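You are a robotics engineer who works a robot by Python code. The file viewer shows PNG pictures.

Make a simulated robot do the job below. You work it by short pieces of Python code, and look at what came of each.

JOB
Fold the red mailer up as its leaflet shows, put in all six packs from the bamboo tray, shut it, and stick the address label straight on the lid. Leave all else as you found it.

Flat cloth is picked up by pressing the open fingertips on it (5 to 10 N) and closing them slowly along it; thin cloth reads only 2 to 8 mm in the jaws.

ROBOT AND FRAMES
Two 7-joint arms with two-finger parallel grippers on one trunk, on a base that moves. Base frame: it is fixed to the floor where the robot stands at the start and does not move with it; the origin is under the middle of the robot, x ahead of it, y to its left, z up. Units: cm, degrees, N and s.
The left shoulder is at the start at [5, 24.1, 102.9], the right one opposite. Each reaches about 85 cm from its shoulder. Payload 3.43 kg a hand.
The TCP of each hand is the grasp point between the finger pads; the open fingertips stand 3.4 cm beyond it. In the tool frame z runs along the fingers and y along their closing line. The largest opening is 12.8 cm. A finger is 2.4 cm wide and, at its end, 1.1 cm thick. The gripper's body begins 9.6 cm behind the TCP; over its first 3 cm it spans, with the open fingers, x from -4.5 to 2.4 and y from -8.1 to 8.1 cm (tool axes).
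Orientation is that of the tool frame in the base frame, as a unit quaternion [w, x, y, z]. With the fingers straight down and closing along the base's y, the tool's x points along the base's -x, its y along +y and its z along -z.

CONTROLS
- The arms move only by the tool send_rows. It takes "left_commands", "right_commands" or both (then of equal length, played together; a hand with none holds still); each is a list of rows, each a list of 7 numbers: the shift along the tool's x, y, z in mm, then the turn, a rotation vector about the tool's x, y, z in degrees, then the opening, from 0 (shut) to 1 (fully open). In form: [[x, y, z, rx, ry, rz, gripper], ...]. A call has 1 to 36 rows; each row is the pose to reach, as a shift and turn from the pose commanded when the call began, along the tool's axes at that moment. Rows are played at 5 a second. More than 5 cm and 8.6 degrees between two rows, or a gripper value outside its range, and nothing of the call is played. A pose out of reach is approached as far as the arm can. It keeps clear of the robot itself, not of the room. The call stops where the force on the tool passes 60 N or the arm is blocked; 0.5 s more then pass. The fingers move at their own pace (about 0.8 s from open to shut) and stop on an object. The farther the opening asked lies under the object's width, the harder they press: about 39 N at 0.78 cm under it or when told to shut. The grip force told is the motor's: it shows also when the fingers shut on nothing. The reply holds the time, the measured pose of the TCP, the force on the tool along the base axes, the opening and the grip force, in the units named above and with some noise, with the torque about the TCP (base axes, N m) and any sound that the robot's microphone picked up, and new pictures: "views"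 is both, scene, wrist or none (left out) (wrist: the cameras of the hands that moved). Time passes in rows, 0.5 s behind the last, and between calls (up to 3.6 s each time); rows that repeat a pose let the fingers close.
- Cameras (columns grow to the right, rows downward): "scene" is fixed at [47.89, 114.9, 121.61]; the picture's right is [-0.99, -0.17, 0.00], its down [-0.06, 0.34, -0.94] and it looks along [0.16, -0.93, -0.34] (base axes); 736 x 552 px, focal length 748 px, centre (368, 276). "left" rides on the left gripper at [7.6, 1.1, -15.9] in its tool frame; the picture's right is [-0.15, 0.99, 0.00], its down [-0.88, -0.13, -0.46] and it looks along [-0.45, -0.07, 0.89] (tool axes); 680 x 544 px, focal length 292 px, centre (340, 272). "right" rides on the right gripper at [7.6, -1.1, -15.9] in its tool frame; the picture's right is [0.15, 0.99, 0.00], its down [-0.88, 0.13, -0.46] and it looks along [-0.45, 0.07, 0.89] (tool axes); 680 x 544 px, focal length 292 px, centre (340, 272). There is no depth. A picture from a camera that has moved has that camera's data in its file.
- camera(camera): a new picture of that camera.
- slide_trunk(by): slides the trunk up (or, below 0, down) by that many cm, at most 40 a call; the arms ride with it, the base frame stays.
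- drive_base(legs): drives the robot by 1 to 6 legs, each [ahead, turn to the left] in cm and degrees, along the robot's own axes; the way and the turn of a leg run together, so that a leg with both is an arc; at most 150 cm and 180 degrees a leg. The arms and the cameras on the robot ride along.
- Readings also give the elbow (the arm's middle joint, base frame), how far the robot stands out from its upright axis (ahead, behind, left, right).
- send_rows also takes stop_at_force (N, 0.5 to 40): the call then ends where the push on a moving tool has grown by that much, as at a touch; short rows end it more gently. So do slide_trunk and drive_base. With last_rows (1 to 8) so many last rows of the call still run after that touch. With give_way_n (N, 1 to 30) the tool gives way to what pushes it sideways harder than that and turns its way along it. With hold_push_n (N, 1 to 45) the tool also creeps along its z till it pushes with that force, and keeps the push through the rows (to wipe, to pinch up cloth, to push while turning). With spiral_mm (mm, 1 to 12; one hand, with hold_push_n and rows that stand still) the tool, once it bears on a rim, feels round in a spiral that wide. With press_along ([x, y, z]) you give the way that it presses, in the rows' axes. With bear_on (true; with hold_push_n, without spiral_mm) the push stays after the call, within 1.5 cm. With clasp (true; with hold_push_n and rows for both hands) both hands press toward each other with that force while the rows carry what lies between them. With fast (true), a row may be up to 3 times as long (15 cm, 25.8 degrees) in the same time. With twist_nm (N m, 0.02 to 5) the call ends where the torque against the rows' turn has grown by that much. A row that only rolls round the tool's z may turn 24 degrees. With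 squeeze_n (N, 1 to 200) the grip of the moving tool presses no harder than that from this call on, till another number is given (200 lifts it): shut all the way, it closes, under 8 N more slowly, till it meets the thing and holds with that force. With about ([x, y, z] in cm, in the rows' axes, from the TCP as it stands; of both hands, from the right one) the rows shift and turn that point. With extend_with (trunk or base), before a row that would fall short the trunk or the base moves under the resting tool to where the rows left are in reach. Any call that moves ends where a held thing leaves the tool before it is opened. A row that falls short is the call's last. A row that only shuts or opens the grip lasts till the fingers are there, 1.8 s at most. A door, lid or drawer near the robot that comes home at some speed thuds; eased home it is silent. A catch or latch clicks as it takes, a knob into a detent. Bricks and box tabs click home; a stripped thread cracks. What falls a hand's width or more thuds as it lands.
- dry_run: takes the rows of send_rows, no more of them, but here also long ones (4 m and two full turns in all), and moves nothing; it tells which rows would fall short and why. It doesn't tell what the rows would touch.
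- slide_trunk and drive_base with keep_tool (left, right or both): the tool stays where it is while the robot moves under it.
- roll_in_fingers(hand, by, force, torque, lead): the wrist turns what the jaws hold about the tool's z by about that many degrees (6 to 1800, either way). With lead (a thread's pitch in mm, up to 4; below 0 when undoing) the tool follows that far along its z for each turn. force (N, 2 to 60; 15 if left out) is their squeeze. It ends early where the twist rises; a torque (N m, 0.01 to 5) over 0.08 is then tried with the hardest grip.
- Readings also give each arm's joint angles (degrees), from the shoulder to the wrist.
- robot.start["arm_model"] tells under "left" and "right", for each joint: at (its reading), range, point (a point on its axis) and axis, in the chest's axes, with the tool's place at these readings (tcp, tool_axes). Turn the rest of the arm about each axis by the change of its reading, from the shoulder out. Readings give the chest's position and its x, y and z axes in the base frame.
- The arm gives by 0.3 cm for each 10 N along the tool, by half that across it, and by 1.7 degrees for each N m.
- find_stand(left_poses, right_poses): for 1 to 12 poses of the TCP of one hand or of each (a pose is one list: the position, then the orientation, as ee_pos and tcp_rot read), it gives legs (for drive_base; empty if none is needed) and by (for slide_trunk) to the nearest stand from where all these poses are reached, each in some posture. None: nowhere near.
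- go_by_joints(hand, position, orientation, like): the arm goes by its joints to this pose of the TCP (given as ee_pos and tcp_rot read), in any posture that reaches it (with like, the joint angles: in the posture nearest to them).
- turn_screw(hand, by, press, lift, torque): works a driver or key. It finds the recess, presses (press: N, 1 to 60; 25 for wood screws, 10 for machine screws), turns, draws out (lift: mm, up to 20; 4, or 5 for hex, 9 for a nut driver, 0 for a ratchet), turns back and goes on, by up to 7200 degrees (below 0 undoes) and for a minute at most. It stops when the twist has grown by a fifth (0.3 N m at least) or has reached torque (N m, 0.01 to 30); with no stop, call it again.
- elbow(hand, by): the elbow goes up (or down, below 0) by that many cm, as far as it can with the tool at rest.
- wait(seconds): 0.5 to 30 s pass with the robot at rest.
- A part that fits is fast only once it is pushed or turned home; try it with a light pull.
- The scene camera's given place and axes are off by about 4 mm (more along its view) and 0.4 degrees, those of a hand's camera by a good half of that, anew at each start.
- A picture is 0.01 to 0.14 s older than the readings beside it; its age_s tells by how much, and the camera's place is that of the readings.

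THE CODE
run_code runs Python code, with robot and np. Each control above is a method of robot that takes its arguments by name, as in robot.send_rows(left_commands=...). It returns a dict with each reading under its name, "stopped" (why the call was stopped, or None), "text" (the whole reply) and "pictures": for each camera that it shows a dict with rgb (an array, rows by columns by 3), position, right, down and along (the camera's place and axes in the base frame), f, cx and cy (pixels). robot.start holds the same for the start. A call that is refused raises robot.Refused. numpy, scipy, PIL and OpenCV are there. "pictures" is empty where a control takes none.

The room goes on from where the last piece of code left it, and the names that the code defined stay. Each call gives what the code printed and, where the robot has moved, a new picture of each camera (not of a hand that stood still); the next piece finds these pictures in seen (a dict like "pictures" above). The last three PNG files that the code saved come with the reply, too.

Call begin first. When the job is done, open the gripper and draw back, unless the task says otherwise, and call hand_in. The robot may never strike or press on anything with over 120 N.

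Request:
begin()

```text
The code runs in /workdir/runs/start0.
clock: 0.0
left_ee_pos: [37.23, 0.41, 101.84]
left_tcp_rot: [-0.001, 0.001, 1.0, 0.0]
left_force: [-0.8, 0.7, -0.3]
left_wrist_torque: [-0.02, 0.0, 0.0]
left_width: 12.79
left_finger_force: 0.1
left_joint angles: [107.1, 9.7, -67.9, 90.1, -71.5, 113.9, -92.3]
left_elbow: [34.17, 27.6, 112.78]
right_ee_pos: [39.29, -36.78, 104.59]
right_tcp_rot: [0.0, 0.0, 1.0, 0.0]
right_force: [-0.1, -0.7, 0.2]
right_wrist_torque: [0.01, 0.02, 0.01]
right_width: 12.83
right_finger_force: 0.1
right_joint angles: [-12.9, 131.1, 30.1, 94.1, -48.9, 97.4, -157.3]
right_elbow: [11.56, -46.89, 123.23]
trunk travel left (down, up): [-20.0, 20.1]
robot x, y, heading: [-0.2, 0.34, -0.0]
stands out: [43.8, 28.0, 33.8, 54.1]
chest position: [0.06, 0.1, 102.83]
chest axes: [[1.0, 0.0, 0.0], [0.0, 1.0, 0.0], [0.0, 0.0, 1.0]]
at 0 s; pictures: scene, right, left
```

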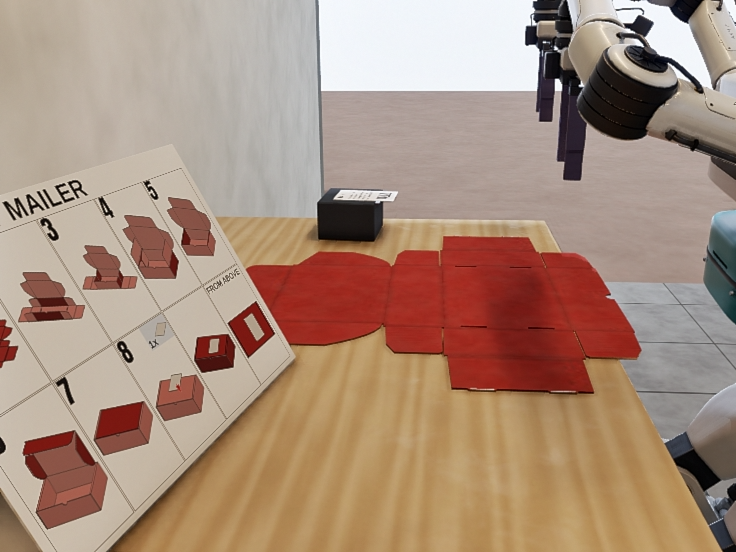

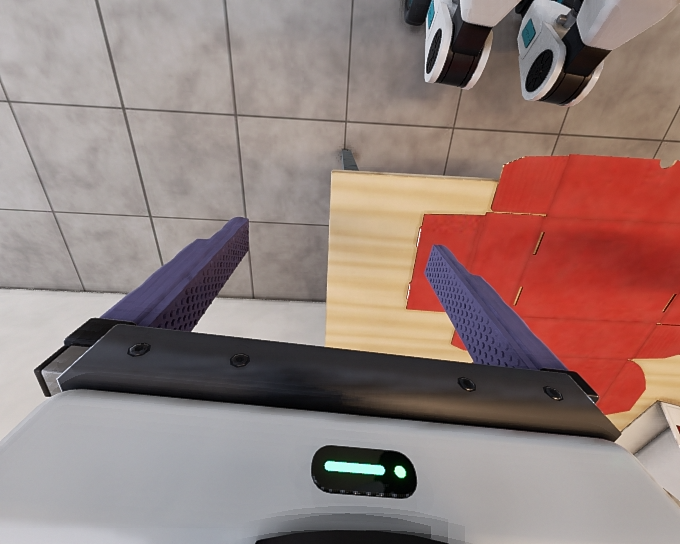

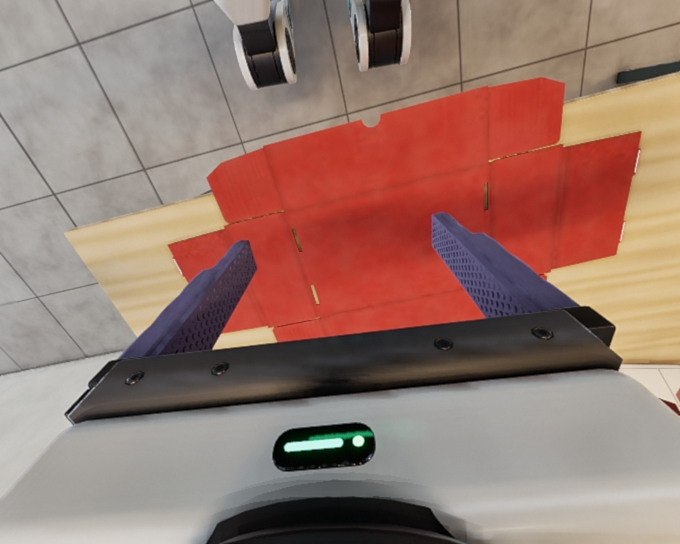

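```python
from PIL import Image
import json
s=robot.start
print(s.keys())
print(s['arm_model'])
for k,p in s['pictures'].items():
    print(k,{a:b for a,b in p.items() if a!='rgb'})
im=Image.fromarray(s['pictures']['scene']['rgb'])
im.crop((0,130,310,552)).resize((930,1266),Image.LANCZOS).save('a.png')
im.crop((230,170,660,410)).resize((1290,720),Image.LANCZOS).save('b.png')
```

```text
dict_keys(['stopped', 'text', 'clock', 'left_ee_pos', 'left_tcp_rot', 'left_force', 'left_wrist_torque', 'left_width', 'left_finger_force', 'left_joint angles', 'left_elbow', 'right_ee_pos', 'right_tcp_rot', 'right_force', 'right_wrist_torque', 'right_width', 'right_finger_force', 'right_joint angles', 'right_elbow', 'trunk travel left (down, up)', 'robot x, y, heading', 'stands out', 'chest position', 'chest axes', 'pictures', 'arm_model'])
{'left': {'at': [107.1, 9.7, -67.87, 90.11, -71.45, 113.92, -92.29], 'range': [[-66.0, 170.0], [-23.0, 147.0], [-147.0, 147.0], [2.0, 144.0], [-164.0, 164.0], [-115.0, 115.0], [-172.0, 172.0]], 'point': [[5.0, 17.68, 0.0], [5.0, 24.12, 0.0], [13.76, 25.68, 2.7], [34.28, 27.51, 9.8], [36.52, 19.08, 14.27], [37.27, 0.45, 22.54], [37.26, 0.45, 17.04]], 'axis': [[0.0, -1.0, 0.0], [-0.2941, 0.0, 0.9558], [-0.9421, -0.1686, -0.2899], [0.3331, -0.3713, -0.8667], [-0.0366, 0.9134, -0.4054], [0.9992, 0.04, -0.0001], [0.0001, 0.0, 1.0]], 'slides': [False, False, False, False, False, False, False], 'tcp': [37.26, 0.45, -1.06], 'tool_axes': [[-1.0, 0.0, 0.0001], [0.0, 1.0, 0.0], [-0.0001, 0.0, -1.0]]}, 'right': {'at': [-12.91, 131.08, 30.1, 94.12, -48.94, 97.41, -157.27], 'range': [[-66.0, 170.0], [-23.0, 147.0], [-147.0, 147.0], [2.0, 144.0], [-164.0, 164.0], [-115.0, 115.0], [-172.0, 172.0]], 'point': [[5.0, -17.67, 0.0], [5.0, -24.11, 0.0], [6.37, -31.13, 5.96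], [11.41, -46.82, 20.21], [20.61, -44.6, 22.75], [39.28, -36.79, 25.37], [39.27, -36.79, 19.87]], 'axis': [[0.0, -1.0, 0.0], [-0.9747, 0.0, 0.2234], [0.1468, -0.7538, 0.6405], [-0.3432, 0.5685, 0.7477], [0.9148, 0.3828, 0.1287], [-0.386, 0.9225, -0.0001], [-0.0001, -0.0001, -1.0]], 'slides': [False, False, False, False, False, False, False], 'tcp': [39.27, -36.8, 1.77], 'tool_axes': [[-1.0, 0.0004, 0.0001], [0.0004, 1.0, -0.0001], [-0.0001, -0.0001, -1.0]]}}
scene {'position': array([ 47.89, 114.9 , 121.61]), 'right': array([-0.9855, -0.1697,  0.    ]), 'down': array([-0.0584,  0.3392, -0.9389]), 'along': array([ 0.1593, -0.9253, -0.3442]), 'f': 748.5, 'cx': 368.0, 'cy': 276.0, 'age_s': 0.084}
right {'position': array([ 31.57, -37.89, 120.53]), 'right': array([-1.460e-01,  9.893e-01,  3.000e-04]), 'down': array([0.8809, 0.1299, 0.455 ]), 'along': array([ 0.45  ,  0.0667, -0.8905]), 'f': 292.5, 'cx': 340.0, 'cy': 272.0, 'age_s': 0.043}
left {'position': array([ 29.65,   1.65, 117.72]), 'right': array([1.453e-01, 9.894e-01, 2.000e-04]), 'down': array([ 0.8813, -0.1295,  0.4545]), 'along': array([ 0.4497, -0.0659, -0.8908]), 'f': 292.5, 'cx': 340.0, 'cy': 272.0, 'age_s': 0.023}
at 0 s; pictures: a.png, b.png
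```

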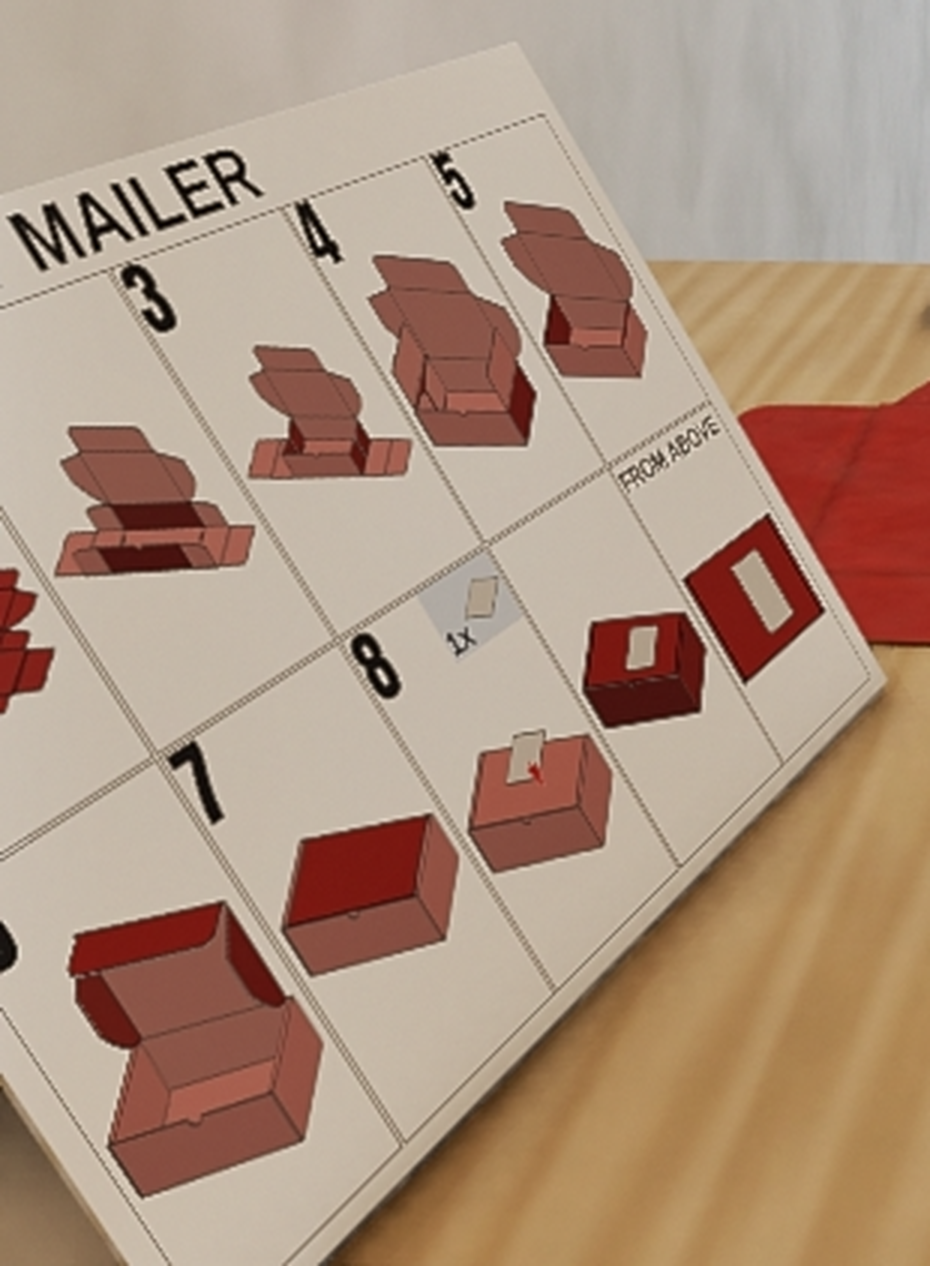

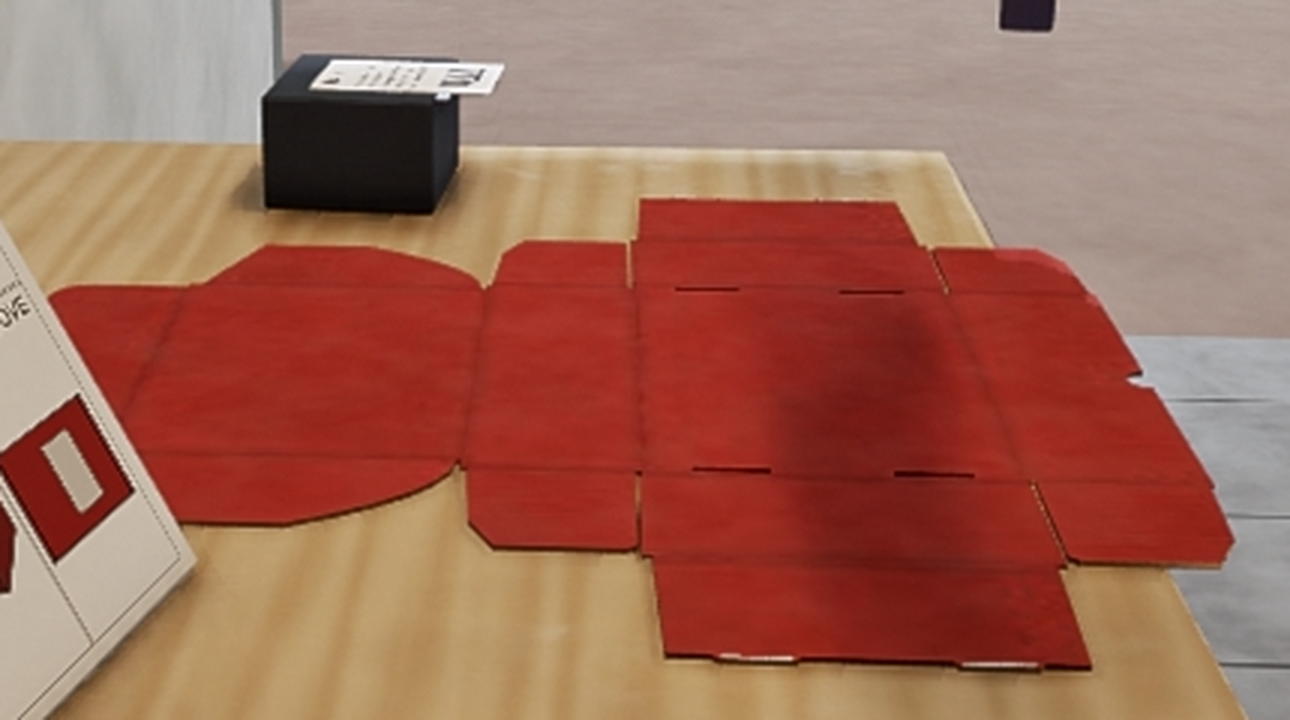

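```python
lib = r'''
import numpy as np, cv2
from PIL import Image, ImageDraw
from scipy.spatial.transform import Rotation as Rot, Slerp
np.set_printoptions(precision=2,suppress=True,linewidth=160)
def q2R(q): return Rot.from_quat([q[1],q[2],q[3],q[0]]).as_matrix()
def R2q(R):
    q=Rot.from_matrix(R).as_quat(); return [float(q[3]),float(q[0]),float(q[1]),float(q[2])]
def unit(v): v=np.array(v,float); return v/np.linalg.norm(v)
def RA(ax,deg): return Rot.from_rotvec(unit(ax)*np.radians(deg)).as_matrix()
def Rx(d): return RA([1,0,0],d)
def Ry(d): return RA([0,1,0],d)
def Rz(d): return RA([0,0,1],d)
DOWN=np.array([[-1,0,0],[0,1,0],[0,0,-1.]])
def Rzy(z,y):
    z=unit(z); y=np.array(y,float); y=unit(y-z*(y@z)); return np.column_stack([np.cross(y,z),y,z])
def Rzx(z,x):
    z=unit(z); x=np.array(x,float); x=unit(x-z*(x@z)); return np.column_stack([x,np.cross(z,x),z])
def ray(p,u,v): return unit(np.array(p['along'])+np.array(p['right'])*(u-p['cx'])/p['f']+np.array(p['down'])*(v-p['cy'])/p['f'])
def onz(p,u,v,z):
    d=ray(p,u,v); o=np.array(p['position']); return o+d*(z-o[2])/d[2]
def onplane(p,u,v,p0,n):
    d=ray(p,u,v); o=np.array(p['position']); n=np.array(n,float); return o+d*((np.array(p0)-o)@n)/(d@n)
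def proj(p,X):
    d=np.array(X,float)-p['position']; a=d@p['along']
    return np.stack([p['cx']+p['f']*(d@p['right'])/a, p['cy']+p['f']*(d@p['down'])/a],-1)
def tri(*obs):
    A=np.zeros((3,3)); b=np.zeros(3)
    for p,u,v in obs:
        d=ray(p,u,v); M=np.eye(3)-np.outer(d,d); A+=M; b+=M@p['position']
    X=np.linalg.solve(A,b)
    return X,[round(float(np.linalg.norm(proj(p,X)-[u,v])),1) for p,u,v in obs]
def crop(p,box,name,k=3,grid=0,marks=None):
    im=Image.fromarray(p['rgb']).crop(box); im=im.resize((int(im.width*k),int(im.height*k)),Image.BICUBIC)
    d=ImageDraw.Draw(im)
    if grid:
        for x in range(-(-box[0]//grid)*grid,box[2],grid):
            d.line([((x+.5-box[0])*k,0),((x+.5-box[0])*k,8)],fill=(0,255,255)); d.text(((x-box[0])*k+3,8),str(x),fill=(0,255,255))
        for y in range(-(-box[1]//grid)*grid,box[3],grid):
            d.line([(0,(y+.5-box[1])*k),(8,(y+.5-box[1])*k)],fill=(0,255,255)); d.text((10,(y-box[1])*k-4),str(y),fill=(0,255,255))
    if marks is not None:
        for X in marks:
            u,v=proj(p,X); u=(u-box[0])*k; v=(v-box[1])*k
            d.line([(u-5,v),(u+5,v)],fill=(0,255,0)); d.line([(u,v-5),(u,v+5)],fill=(0,255,0))
    im.save(name)
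def ortho(p,z,xr,yr,name=None,k=15,grid=5):
    # top view, x up, y left
    xs=np.arange(xr[1],xr[0],-1/k)-.5/k; ys=np.arange(yr[1],yr[0],-1/k)-.5/k
    Y,X=np.meshgrid(ys,xs); P=np.stack([X,Y,np.full_like(X,z)],-1)
    uv=(proj(p,P)-0.5).astype(np.float32)
    bad=((P-p['position'])@p['along'])<=0; uv[bad]=-100
    im=Image.fromarray(cv2.remap(p['rgb'],uv[...,0],uv[...,1],cv2.INTER_CUBIC))
    if grid:
        d=ImageDraw.Draw(im)
        for x in np.arange(np.ceil(xr[0]/grid)*grid,xr[1],grid):
            for y in np.arange(np.ceil(yr[0]/grid)*grid,yr[1],grid):
                u=(yr[1]-y)*k; v=(xr[1]-x)*k
                d.line([(u-2,v),(u+2,v)],fill=(0,255,255)); d.line([(u,v-2),(u,v+2)],fill=(0,255,255))
            d.text((2,(xr[1]-x)*k-5),'%g'%x,fill=(0,255,255))
        for y in np.arange(np.ceil(yr[0]/grid)*grid,yr[1],grid): d.text(((yr[1]-y)*k-6,2),'%g'%y,fill=(0,255,255))
    if name: im.save(name)
    return im
'''
open('lib.py','w').write(lib); exec(lib)
P0=robot.start['pictures']
print(tri((P0['scene'],608,297),(P0['left'],371,126),(P0['right'],668,168)))
print(tri((P0['scene'],544,221),(P0['left'],66,232),(P0['right'],331,171)))
print(tri((P0['scene'],593,392),(P0['left'],641,131)))
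print(tri((P0['scene'],528,237),(P0['left'],168,245),(P0['right'],424,214)))
```

```text
(array([30.36,  5.39, 79.95]), [2.5, 2.6, 2.1])
(array([ 37.47, -38.15,  78.99]), [0.7, 1.3, 0.8])
(array([35.53, 36.23, 79.91]), [0.6, 0.7])
(array([ 41.17, -24.32,  79.65]), [0.8, 0.3, 1.0])
at 0 s; pictures: none, as the robot has not moved
```

```python
ortho(P0['scene'],79.7,(25,105),(-45,50),'a.png',k=12)
ortho(P0['left'],79.7,(25,70),(-45,50),'b.png',k=12)
ortho(P0['right'],79.7,(25,105),(-45,50),'c.png',k=12)
```

```text
at 0 s; pictures: a.png, b.png, c.png
```

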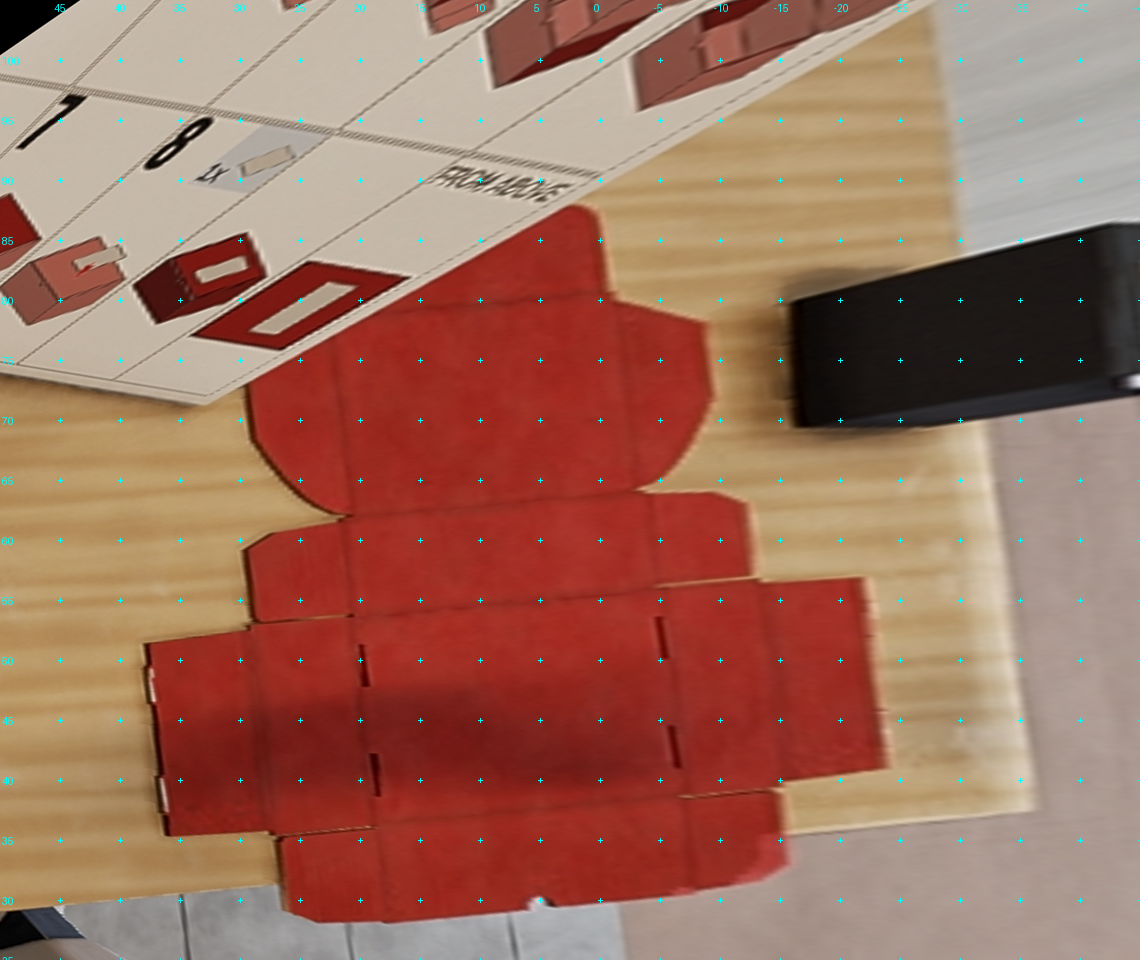

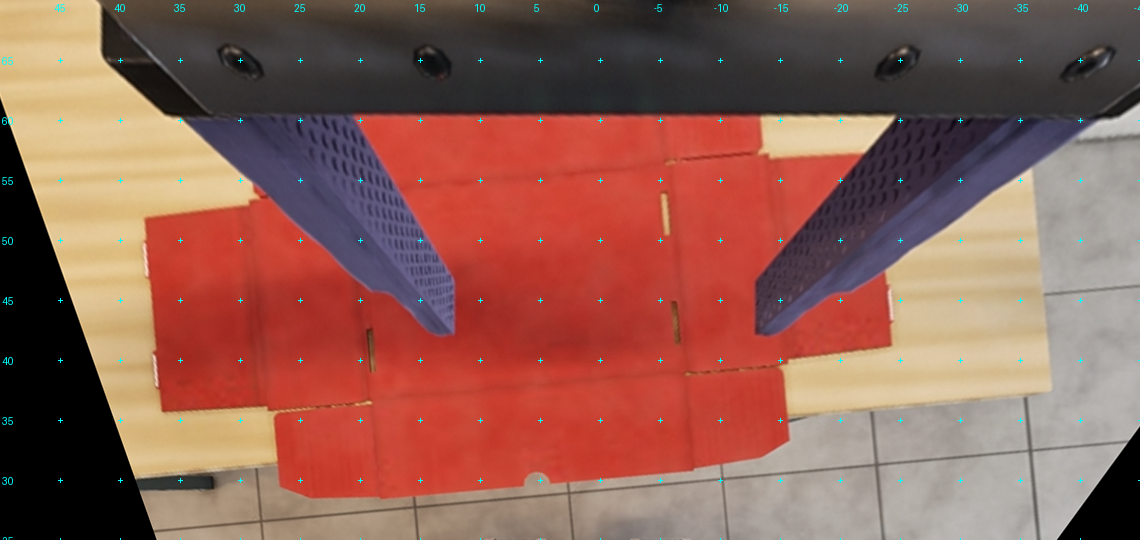

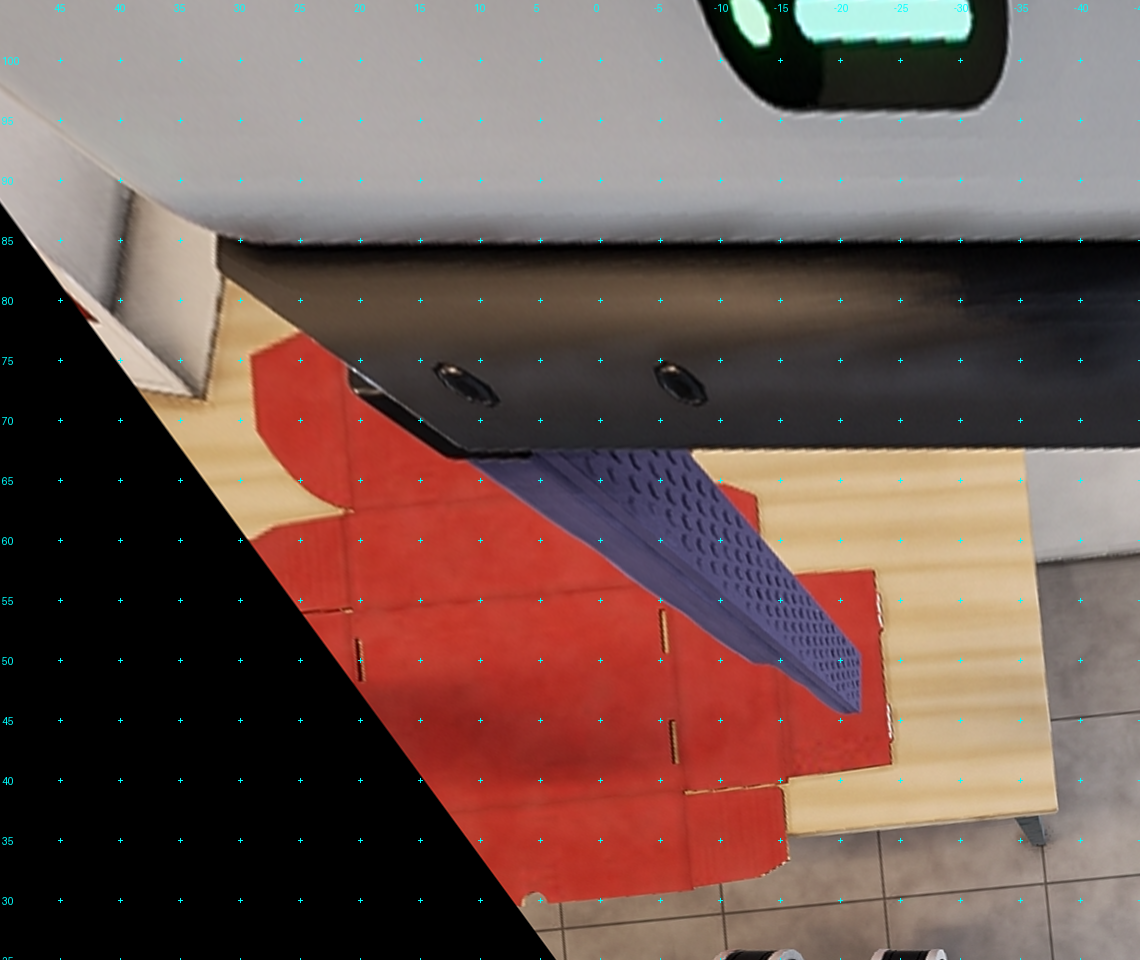

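```python
lib2 = r'''
class S: pass
ST=S(); ST.cmd={}; ST.grip={'left':1.0,'right':1.0}; ST.last=robot.start
HS=('left','right')
def meas(h,r=None):
    r=r or ST.last
    return np.array(r[h+'_ee_pos'],float), q2R(r[h+'_tcp_rot'])
def sync(h=None):
    for k in ([h] if h else HS): ST.cmd[k]=meas(k)
def upd(r):
    d=dict(ST.last); d.update(r); ST.last=d; return r
def rep(r,hs=HS,tag=''):
    for h in hs:
        if h+'_ee_pos' not in r: continue
        p,R=meas(h,r); pc,Rc=ST.cmd[h]
        print(tag,h[0].upper(),'pos',p,'err',p-pc,'rot %.1f'%np.degrees(Rot.from_matrix(Rc.T@R).magnitude()),'F',np.array(r[h+'_force']),'w',r[h+'_width'],'g',r[h+'_finger_force'])
    ex=[l for l in r['text'].split('\n') if not any(l.startswith(x) for x in ('clock','left_','right_','trunk travel','robot x','stands out','chest'))]
    if r.get('stopped') or ex: print('   !!',r.get('stopped'),'|',' / '.join(ex)[:600])
def rel(h,p,R,g):
    p0,R0=ST.cmd[h]
    return [float(x) for x in list(R0.T@(np.array(p)-p0)*10)+list(np.degrees(Rot.from_matrix(R0.T@R).as_rotvec()))+[g]]
def interp(a,b,n):
    sl=Slerp([0,1],Rot.from_matrix([a[1],b[1]]))
    return [(a[0]+(b[0]-a[0])*t, sl(t).as_matrix(), b[2]) for t in np.arange(1,n+1)/n]
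def nsteps(a,b,ds,da):
    return int(max(1,np.ceil(np.linalg.norm(b[0]-a[0])/ds-1e-6),np.ceil(np.degrees(Rot.from_matrix(a[1].T@b[1]).magnitude())/da-1e-6)))
def fill(h,w,prev):
    p,R,g=(list(w)+[None,None])[:3]
    return (prev[0] if p is None else np.array(p,float), prev[1] if R is None else R, prev[2] if g is None else g)
def cur(h): return (ST.cmd[h][0],ST.cmd[h][1],ST.grip[h])
def plan(ways,ds=3.0,da=7.0):
    # ways: {hand:[(p,R,g),...]} equal length
    out={h:[] for h in ways}; prev={h:cur(h) for h in ways}
    for i in range(len(next(iter(ways.values())))):
        tg={h:fill(h,ways[h][i],prev[h]) for h in ways}
        n=max(nsteps(prev[h],tg[h],ds,da) for h in ways)
        for h in ways: out[h]+=interp(prev[h],tg[h],n); prev[h]=tg[h]
    return out
def play(seq,quiet=False,**kw):
    n=len(next(iter(seq.values()))); r=None
    for i in range(0,n,36):
        args={h+'_commands':[rel(h,*w) for w in seq[h][i:i+36]] for h in seq}
        r=upd(robot.send_rows(**args,**kw))
        for h in seq:
            w=seq[h][i:i+36][-1]; ST.cmd[h]=(w[0],w[1]); ST.grip[h]=w[2]
        if r['stopped']:
            for h in seq: sync(h)
            break
    if not quiet or r['stopped']: rep(r,list(seq))
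    return r
def path(h,ws,ds=3.0,da=7.0,**kw): return play(plan({h:ws},ds,da),**kw)
def mv(h,p=None,R=None,g=None,ds=3.0,da=7.0,**kw): return path(h,[(p,R,g)],ds,da,**kw)
def dmv(h,d,**kw): return mv(h,ST.cmd[h][0]+np.array(d,float),**kw)
def grip(h,g,n=2,**kw):
    p,R=ST.cmd[h]; return play({h:[(p,R,g)]*n},**kw)
def dry(h,ws,ds=4.5,da=8.0):
    prev=cur(h); rows=[]
    for w in ws:
        prev=fill(h,w,prev); rows.append(rel(h,*prev))
    r=robot.dry_run(**{h+'_commands':rows}); print(r['text']); return r
def gj(h,p,R,like=None):
    kw={} if like is None else {'like':[float(x) for x in like]}
    r=upd(robot.go_by_joints(hand=h,position=[float(x) for x in p],orientation=R2q(R),**kw))
    ST.cmd[h]=(np.array(p,float),R)
    if r['stopped']: sync(h)
    rep(r,[h]); print('   joints',r[h+'_joint angles'],'elbow',r[h+'_elbow']); return r
def cam(c): return robot.camera(camera=c)['pictures'][c]
def wait(s=0.5,hs=HS):
    r=upd(robot.wait(seconds=s)); rep(r,hs); return r
def info():
    r=ST.last
    for k in ('clock','left_joint angles','left_elbow','right_joint angles','right_elbow','trunk travel left (down, up)','robot x, y, heading','chest position','stands out'): print(k,r.get(k))
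sync()
'''
open('lib2.py','w').write(lib2); exec(lib2)
ST.cmd['left']=(meas('left')[0],DOWN); ST.cmd['right']=(meas('right')[0],DOWN)
R=Rzy([0.8,0.5,-0.1],[-0.5,0.8,0])
print(R)
dry('left',[([40,30,110],DOWN),([48,48,112],Rz(20)@Ry(-70)@DOWN)])
dry('left',[([40,30,110],DOWN),([48,50,112],Rz(20)@Ry(-50)@DOWN)])
```

```text
[[-0.09 -0.53  0.84]
 [-0.06  0.85  0.53]
 [-0.99 -0.   -0.11]]
every row is in reach
every row is in reach
at 0 s; pictures: scene
```

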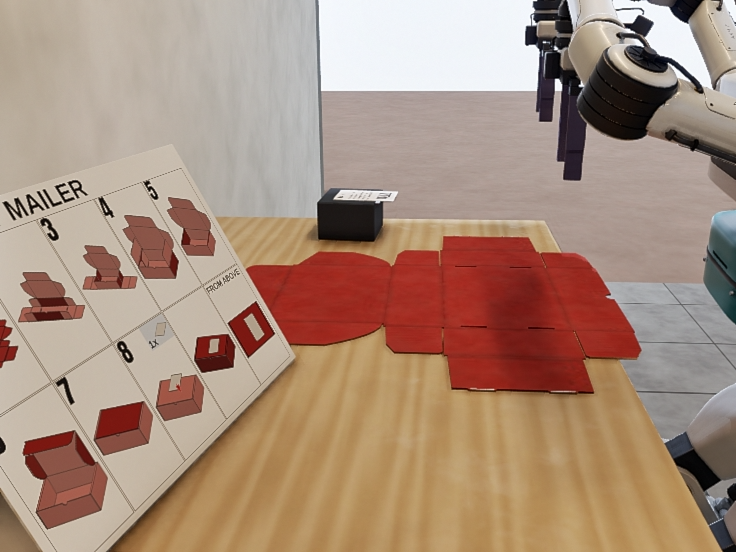

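```python
r=path('left',[([40,30,108],DOWN),([52,50,106],Rz(10)@Ry(-55)@DOWN)])
p=cam('left'); Image.fromarray(p['rgb'][::-1,::-1]).resize((1360,1088),Image.BICUBIC).save('a.png')
info()
```

```text
L pos [ 52.01  49.91 106.14] err [ 0.01 -0.09  0.14] rot 0.1 F [-0.4  0.6  0.6] w 12.79 g 0.0
   !! None | left joints allow a turn about the tool's z of: [20.0, -320.0]
clock 4.3
left_joint angles [136.2, 86.9, -106.1, 106.7, -105.9, 70.0, -149.8]
left_elbow [7.73, 55.05, 105.32]
right_joint angles [-12.9, 130.9, 30.0, 94.4, -49.1, 97.1, -157.2]
right_elbow [11.54, -46.88, 122.95]
trunk travel left (down, up) [-20.0, 20.1]
robot x, y, heading [-0.2, 0.34, -0.0]
chest position [-0.18, -0.03, 103.17]
stands out [56.7, 28.0, 60.7, 54.2]
at 4 s; pictures: scene, left, a.png
```

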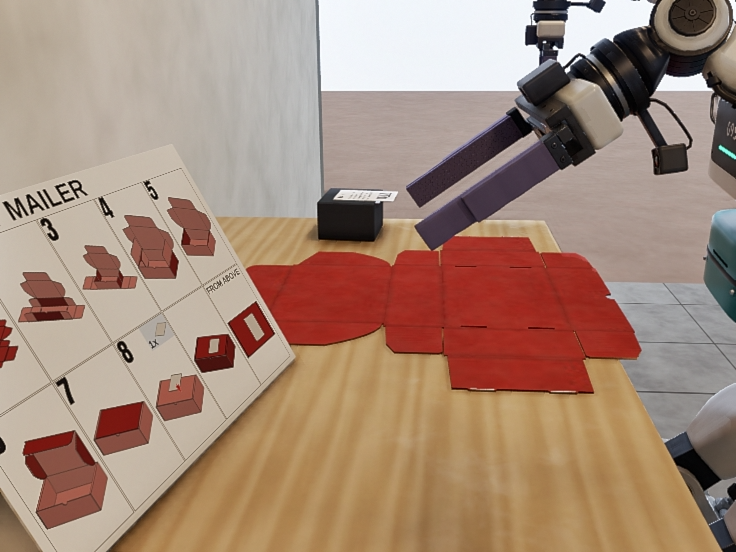

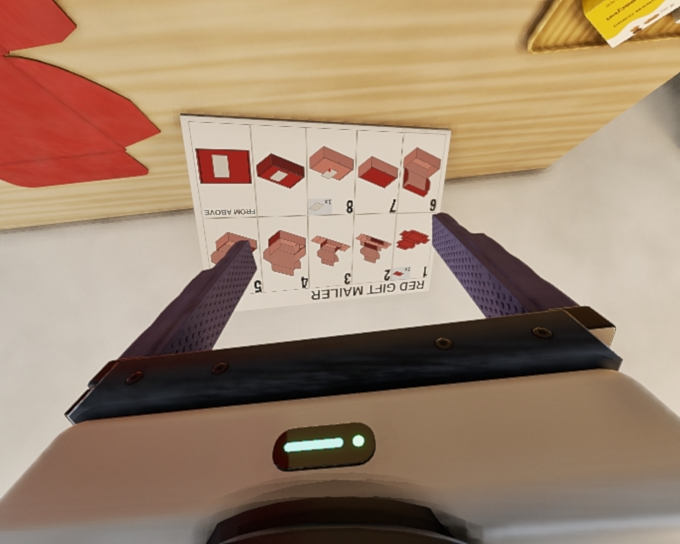

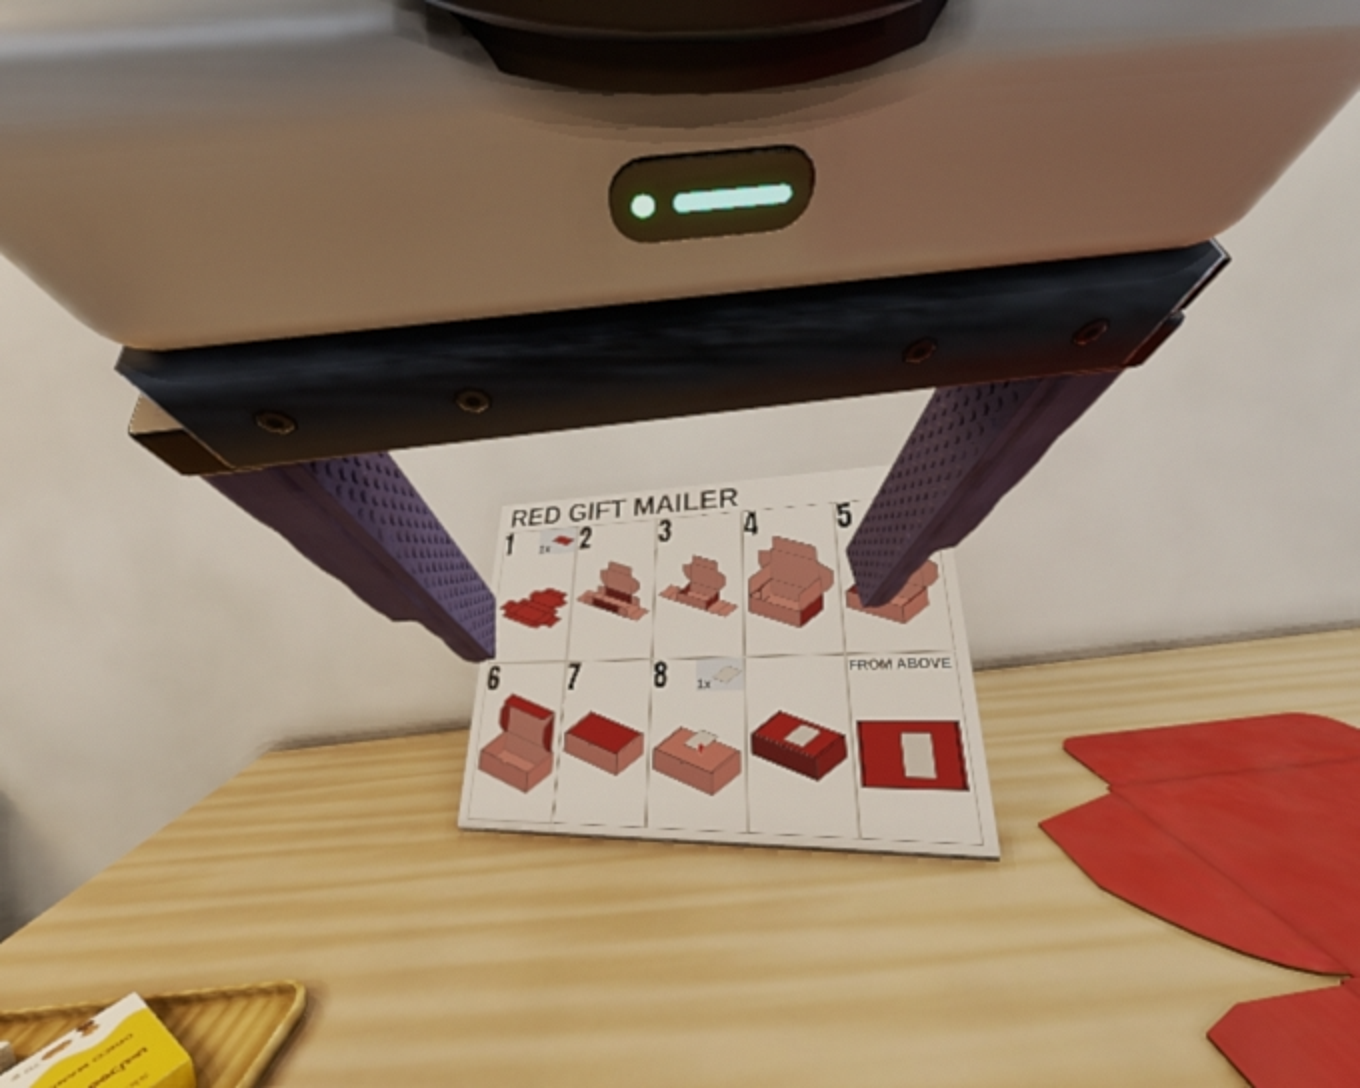

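```python
r=path('left',[([68,58,110],Rz(0)@Ry(-66)@DOWN)])
pL1=cam('left'); 
im=Image.fromarray(pL1['rgb'][::-1,::-1]).crop((150,230,600,544)); im.resize((im.width*3,im.height*3),Image.BICUBIC).save('a.png')
r=path('left',[([45,75,112],Rz(30)@Ry(-25)@DOWN)])
pT1=cam('left'); Image.fromarray(pT1['rgb'][::-1,::-1]).resize((1360,1088),Image.BICUBIC).save('b.png')
```

```text
L pos [ 62.85  55.38 108.74] err [-5.15 -2.62 -1.26] rot 4.9 F [ 0.4  0.  -0.2] w 12.79 g 0.0
   !! None | left hand out of reach, approached as far as the arm can: row 5 (row 5: joint 7 at its end (1 is at the shoulder); short by 0.8 cm and 1.0 degrees) / left joints allow a turn about the tool's z of: [0.0, -340.0]
 L pos [ 43.45  67.88 111.19] err [-1.55 -7.12 -0.81] rot 4.5 F [-0.4  0.3  0. ] w 12.79 g 0.1
   !! None | left hand out of reach, approached as far as the arm can: row 9 (row 9: joint 7 at its end (1 is at the shoulder); short by 2.4 cm and 4.0 degrees) / left joints allow a turn about the tool's z of: [0.0, -340.0]
at 8 s; pictures: scene, left, a.png, b.png
```

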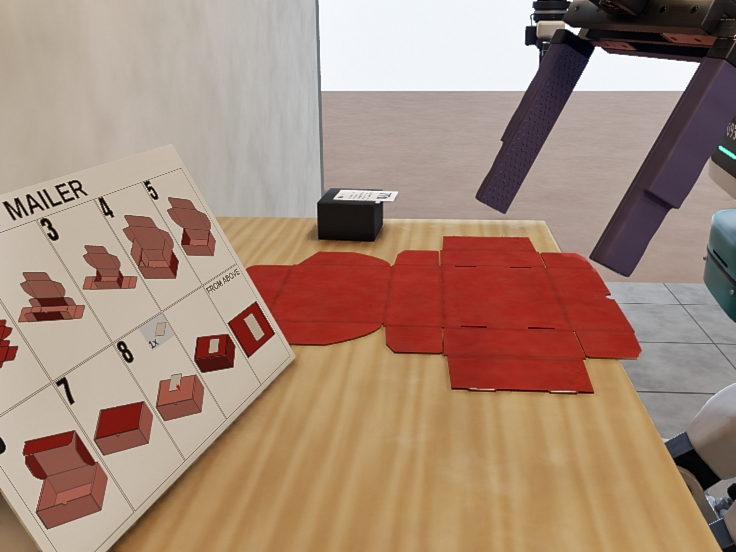

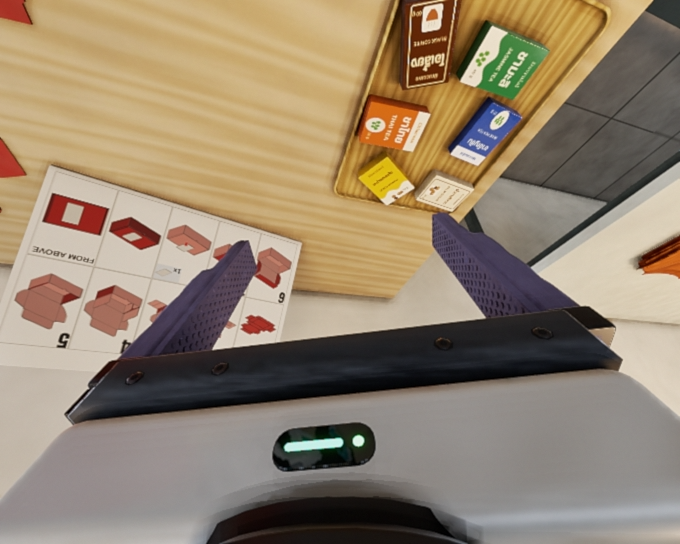

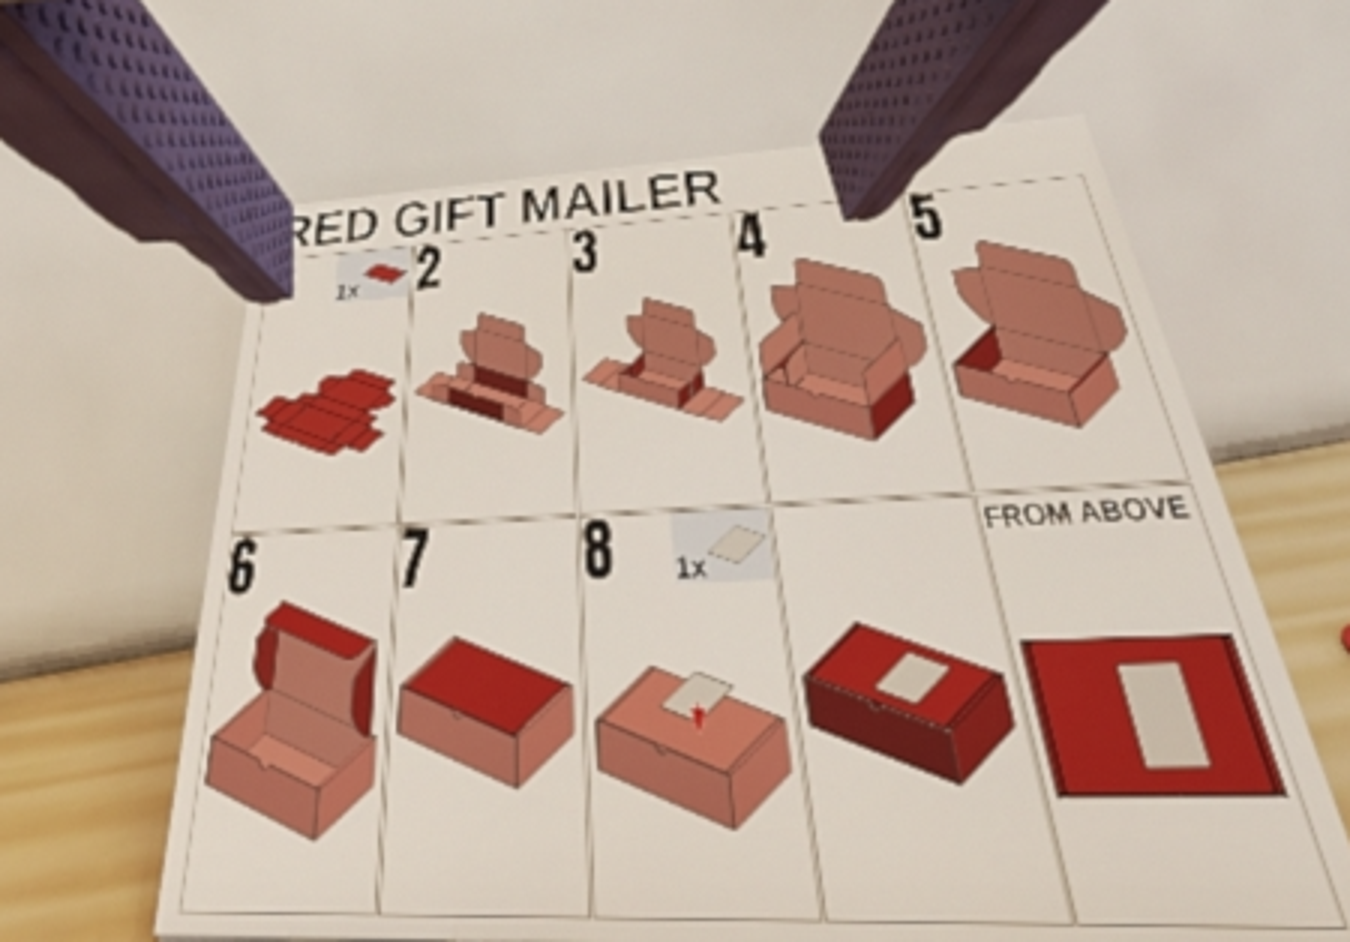

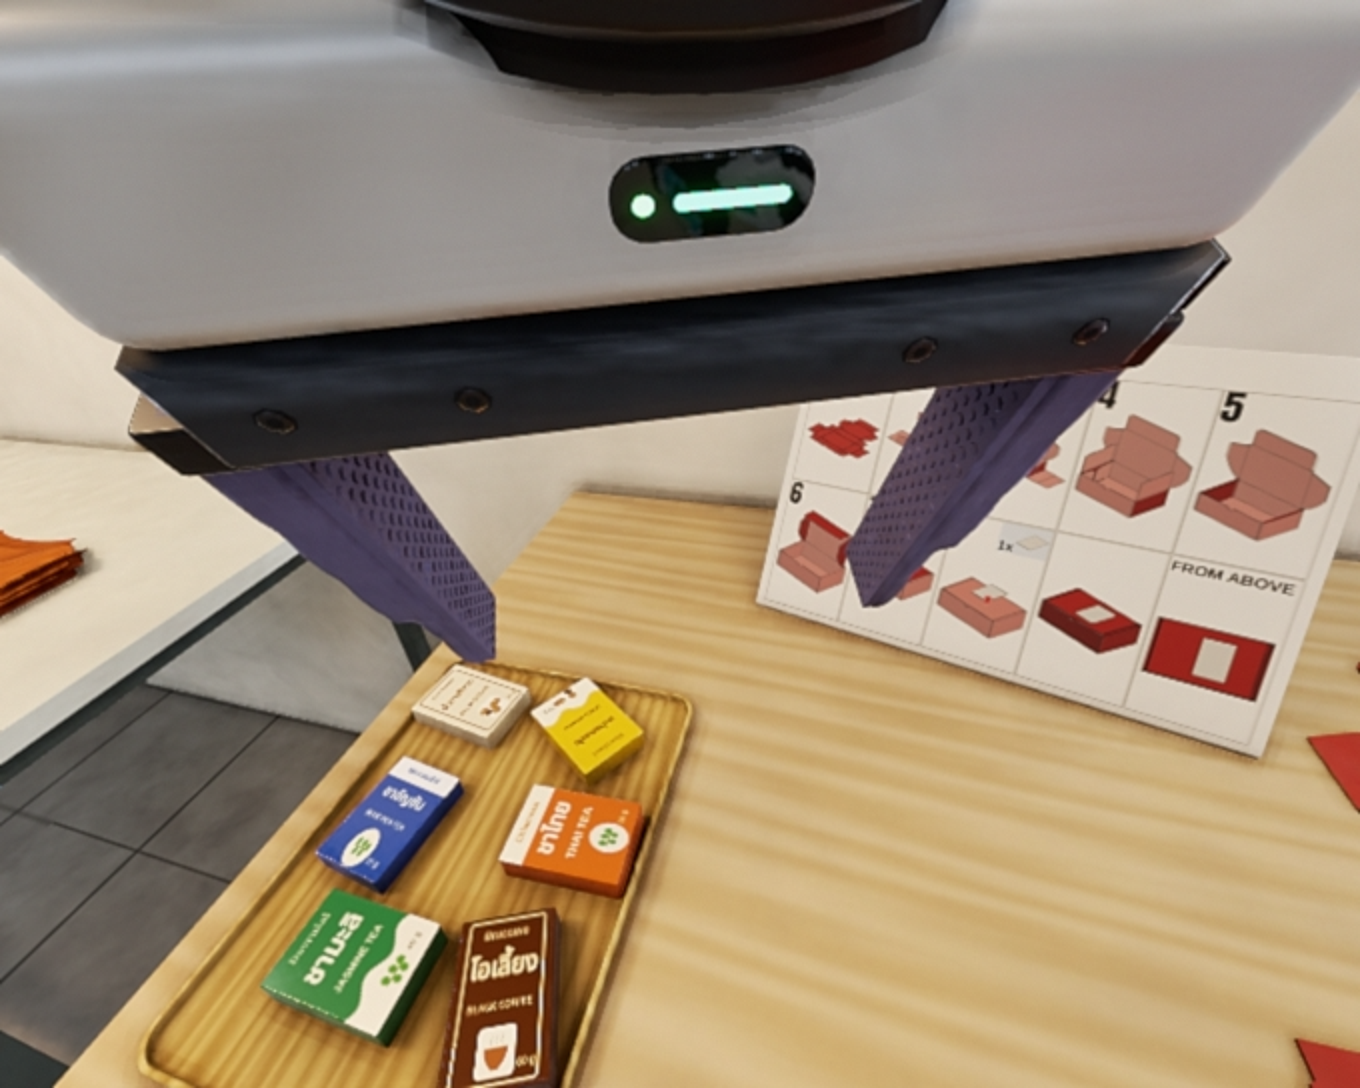

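```python
lib3 = r'''
from scipy.optimize import least_squares
AM=robot.start['arm_model']
def fk(h,q,chest=None,full=False):
    m=AM[h]; R=np.eye(3); t=np.zeros(3); pts=[]
    if chest is None: chest=np.array(ST.last['chest position']); C=np.array(ST.last['chest axes']).T
    else: C=Rz(chest[3]) if len(chest)>3 else np.eye(3); chest=np.array(chest[:3],float)
    for i in range(7):
        pt=np.array(m['point'][i]); pts.append(C@(R@pt+t)+chest)
        Ri=RA(m['axis'][i],q[i]-m['at'][i]); t=t+R@(pt-Ri@pt); R=R@Ri
    p=C@(R@np.array(m['tcp'])+t)+chest; Rt=C@R@np.array(m['tool_axes']).T
    return (p,Rt,pts) if full else (p,Rt)
def ik(h,p,R,q0,chest=None,w=0.02):
    rg=np.array(AM[h]['range']); mid=rg.mean(1); half=(rg[:,1]-rg[:,0])/2
    def f(q):
        a,b=fk(h,q,chest)
        return np.r_[a-p,np.degrees(Rot.from_matrix(R.T@b).as_rotvec())*0.5,w*10*((q-mid)/half)**3]
    s=least_squares(f,np.clip(q0,rg[:,0]+1,rg[:,1]-1),bounds=(rg[:,0],rg[:,1]),max_nfev=60)
    return s.x,np.linalg.norm(s.fun[:6]),np.min(np.minimum(s.x-rg[:,0],rg[:,1]-s.x))
def iks(h,p,R,chest=None,n=12,show=True):
    rg=np.array(AM[h]['range']); rs=np.random.RandomState(0); out=[]
    for i in range(n):
        q,e,m=ik(h,np.array(p,float),R,rs.uniform(rg[:,0],rg[:,1])*0.8,chest)
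        if e<0.3 and all(np.abs(q-o[0]).max()>15 for o in out): out.append((q,m,fk(h,q,chest,True)[2][3]))
    out.sort(key=lambda o:-o[1])
    if show:
        for o in out: print('  q',o[0].round(0),'margin %.0f'%o[1],'elbow',o[2].round(0))
    return out
def play(seq,quiet=False,**kw):
    n=len(next(iter(seq.values()))); r=None
    for i in range(0,n,36):
        args={h+'_commands':[rel(h,*w) for w in seq[h][i:i+36]] for h in seq}
        r=upd(robot.send_rows(**args,**kw))
        for h in seq:
            w=seq[h][i:i+36][-1]; ST.cmd[h]=(w[0],w[1]); ST.grip[h]=w[2]
        r['bad']=bool(r['stopped']) or 'out of reach' in r['text']
        if r['bad']:
            rep(r,list(seq))
            for h in seq: sync(h)
            return r
    if not quiet: rep(r,list(seq))
    return r
'''
open('lib3.py','w').write(lib3); exec(lib3)
sync('left')
for h in HS:
    print(fk(h,ST.last[h+'_joint angles']),meas(h))
for ch in (103,118):
  for h,p in (('left',[47,15,83]),('right',[47,-2,83])):
    print(h,ch); iks(h,p,Rz(5)@DOWN,chest=[-8,6,ch,5])
crop(seen['scene'],(440,0,736,300),'a.png',k=4)
```

```text
(array([ 43.52,  67.98, 111.26]), array([[-0.76, -0.48,  0.43],
       [-0.42,  0.88,  0.23],
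       [-0.49, -0.01, -0.87]])) (array([ 43.45,  67.88, 111.19]), array([[-0.76, -0.48,  0.43],
       [-0.42,  0.88,  0.23],
       [-0.49, -0.01, -0.87]]))
(array([ 39.34, -36.76, 104.64]), array([[-1., -0.,  0.],
       [-0.,  1., -0.],
       [-0., -0., -1.]])) (array([ 39.3 , -36.76, 104.56]), array([[-1.,  0.,  0.],
       [ 0.,  1.,  0.],
       [ 0.,  0., -1.]]))
left 103
  q [  99.    8. -100.   61.  -78.   87. -128.] margin 28 elbow [ 25.  36. 108.]
  q [ 97.   9. -96.  61.  99. -89.  52.] margin 26 elbow [ 25.  36. 107.]
right 103
  q [ 101.   24. -101.   76.  -79.   86. -129.] margin 29 elbow [ 29. -26. 108.]
  q [ 99.  24. -98.  76.  99. -88.  51.] margin 27 elbow [ 29. -26. 107.]
left 118
  q [ 78.   7. -91.  57.  81. -81.  51.] margin 30 elbow [ 25.  35. 111.]
  q [  81.    7.  -98.   57.  -92.   78. -129.] margin 30 elbow [ 25.  35. 113.]
  q [ 68.   5. -70.  57.  62. -92.  47.] margin 23 elbow [ 24.  34. 107.]
  q [  57.   -1.  -46.   57.   38. -101.   39.] margin 14 elbow [ 22.  31. 102.]
right 118
  q [  82.   22.  -99.   72.  -93.   77. -129.] margin 38 elbow [ 29. -25. 114.]
  q [ 78.  23. -92.  72.  82. -80.  50.] margin 35 elbow [ 29. -25. 112.]
  q [ 67.  21. -72.  72.  67. -91.  47.] margin 24 elbow [ 27. -25. 107.]
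  q [  46.    5.  -31.   72.   27. -110.   29.] margin 5 elbow [ 23. -17.  98.]
at 8 s; pictures: a.png
```

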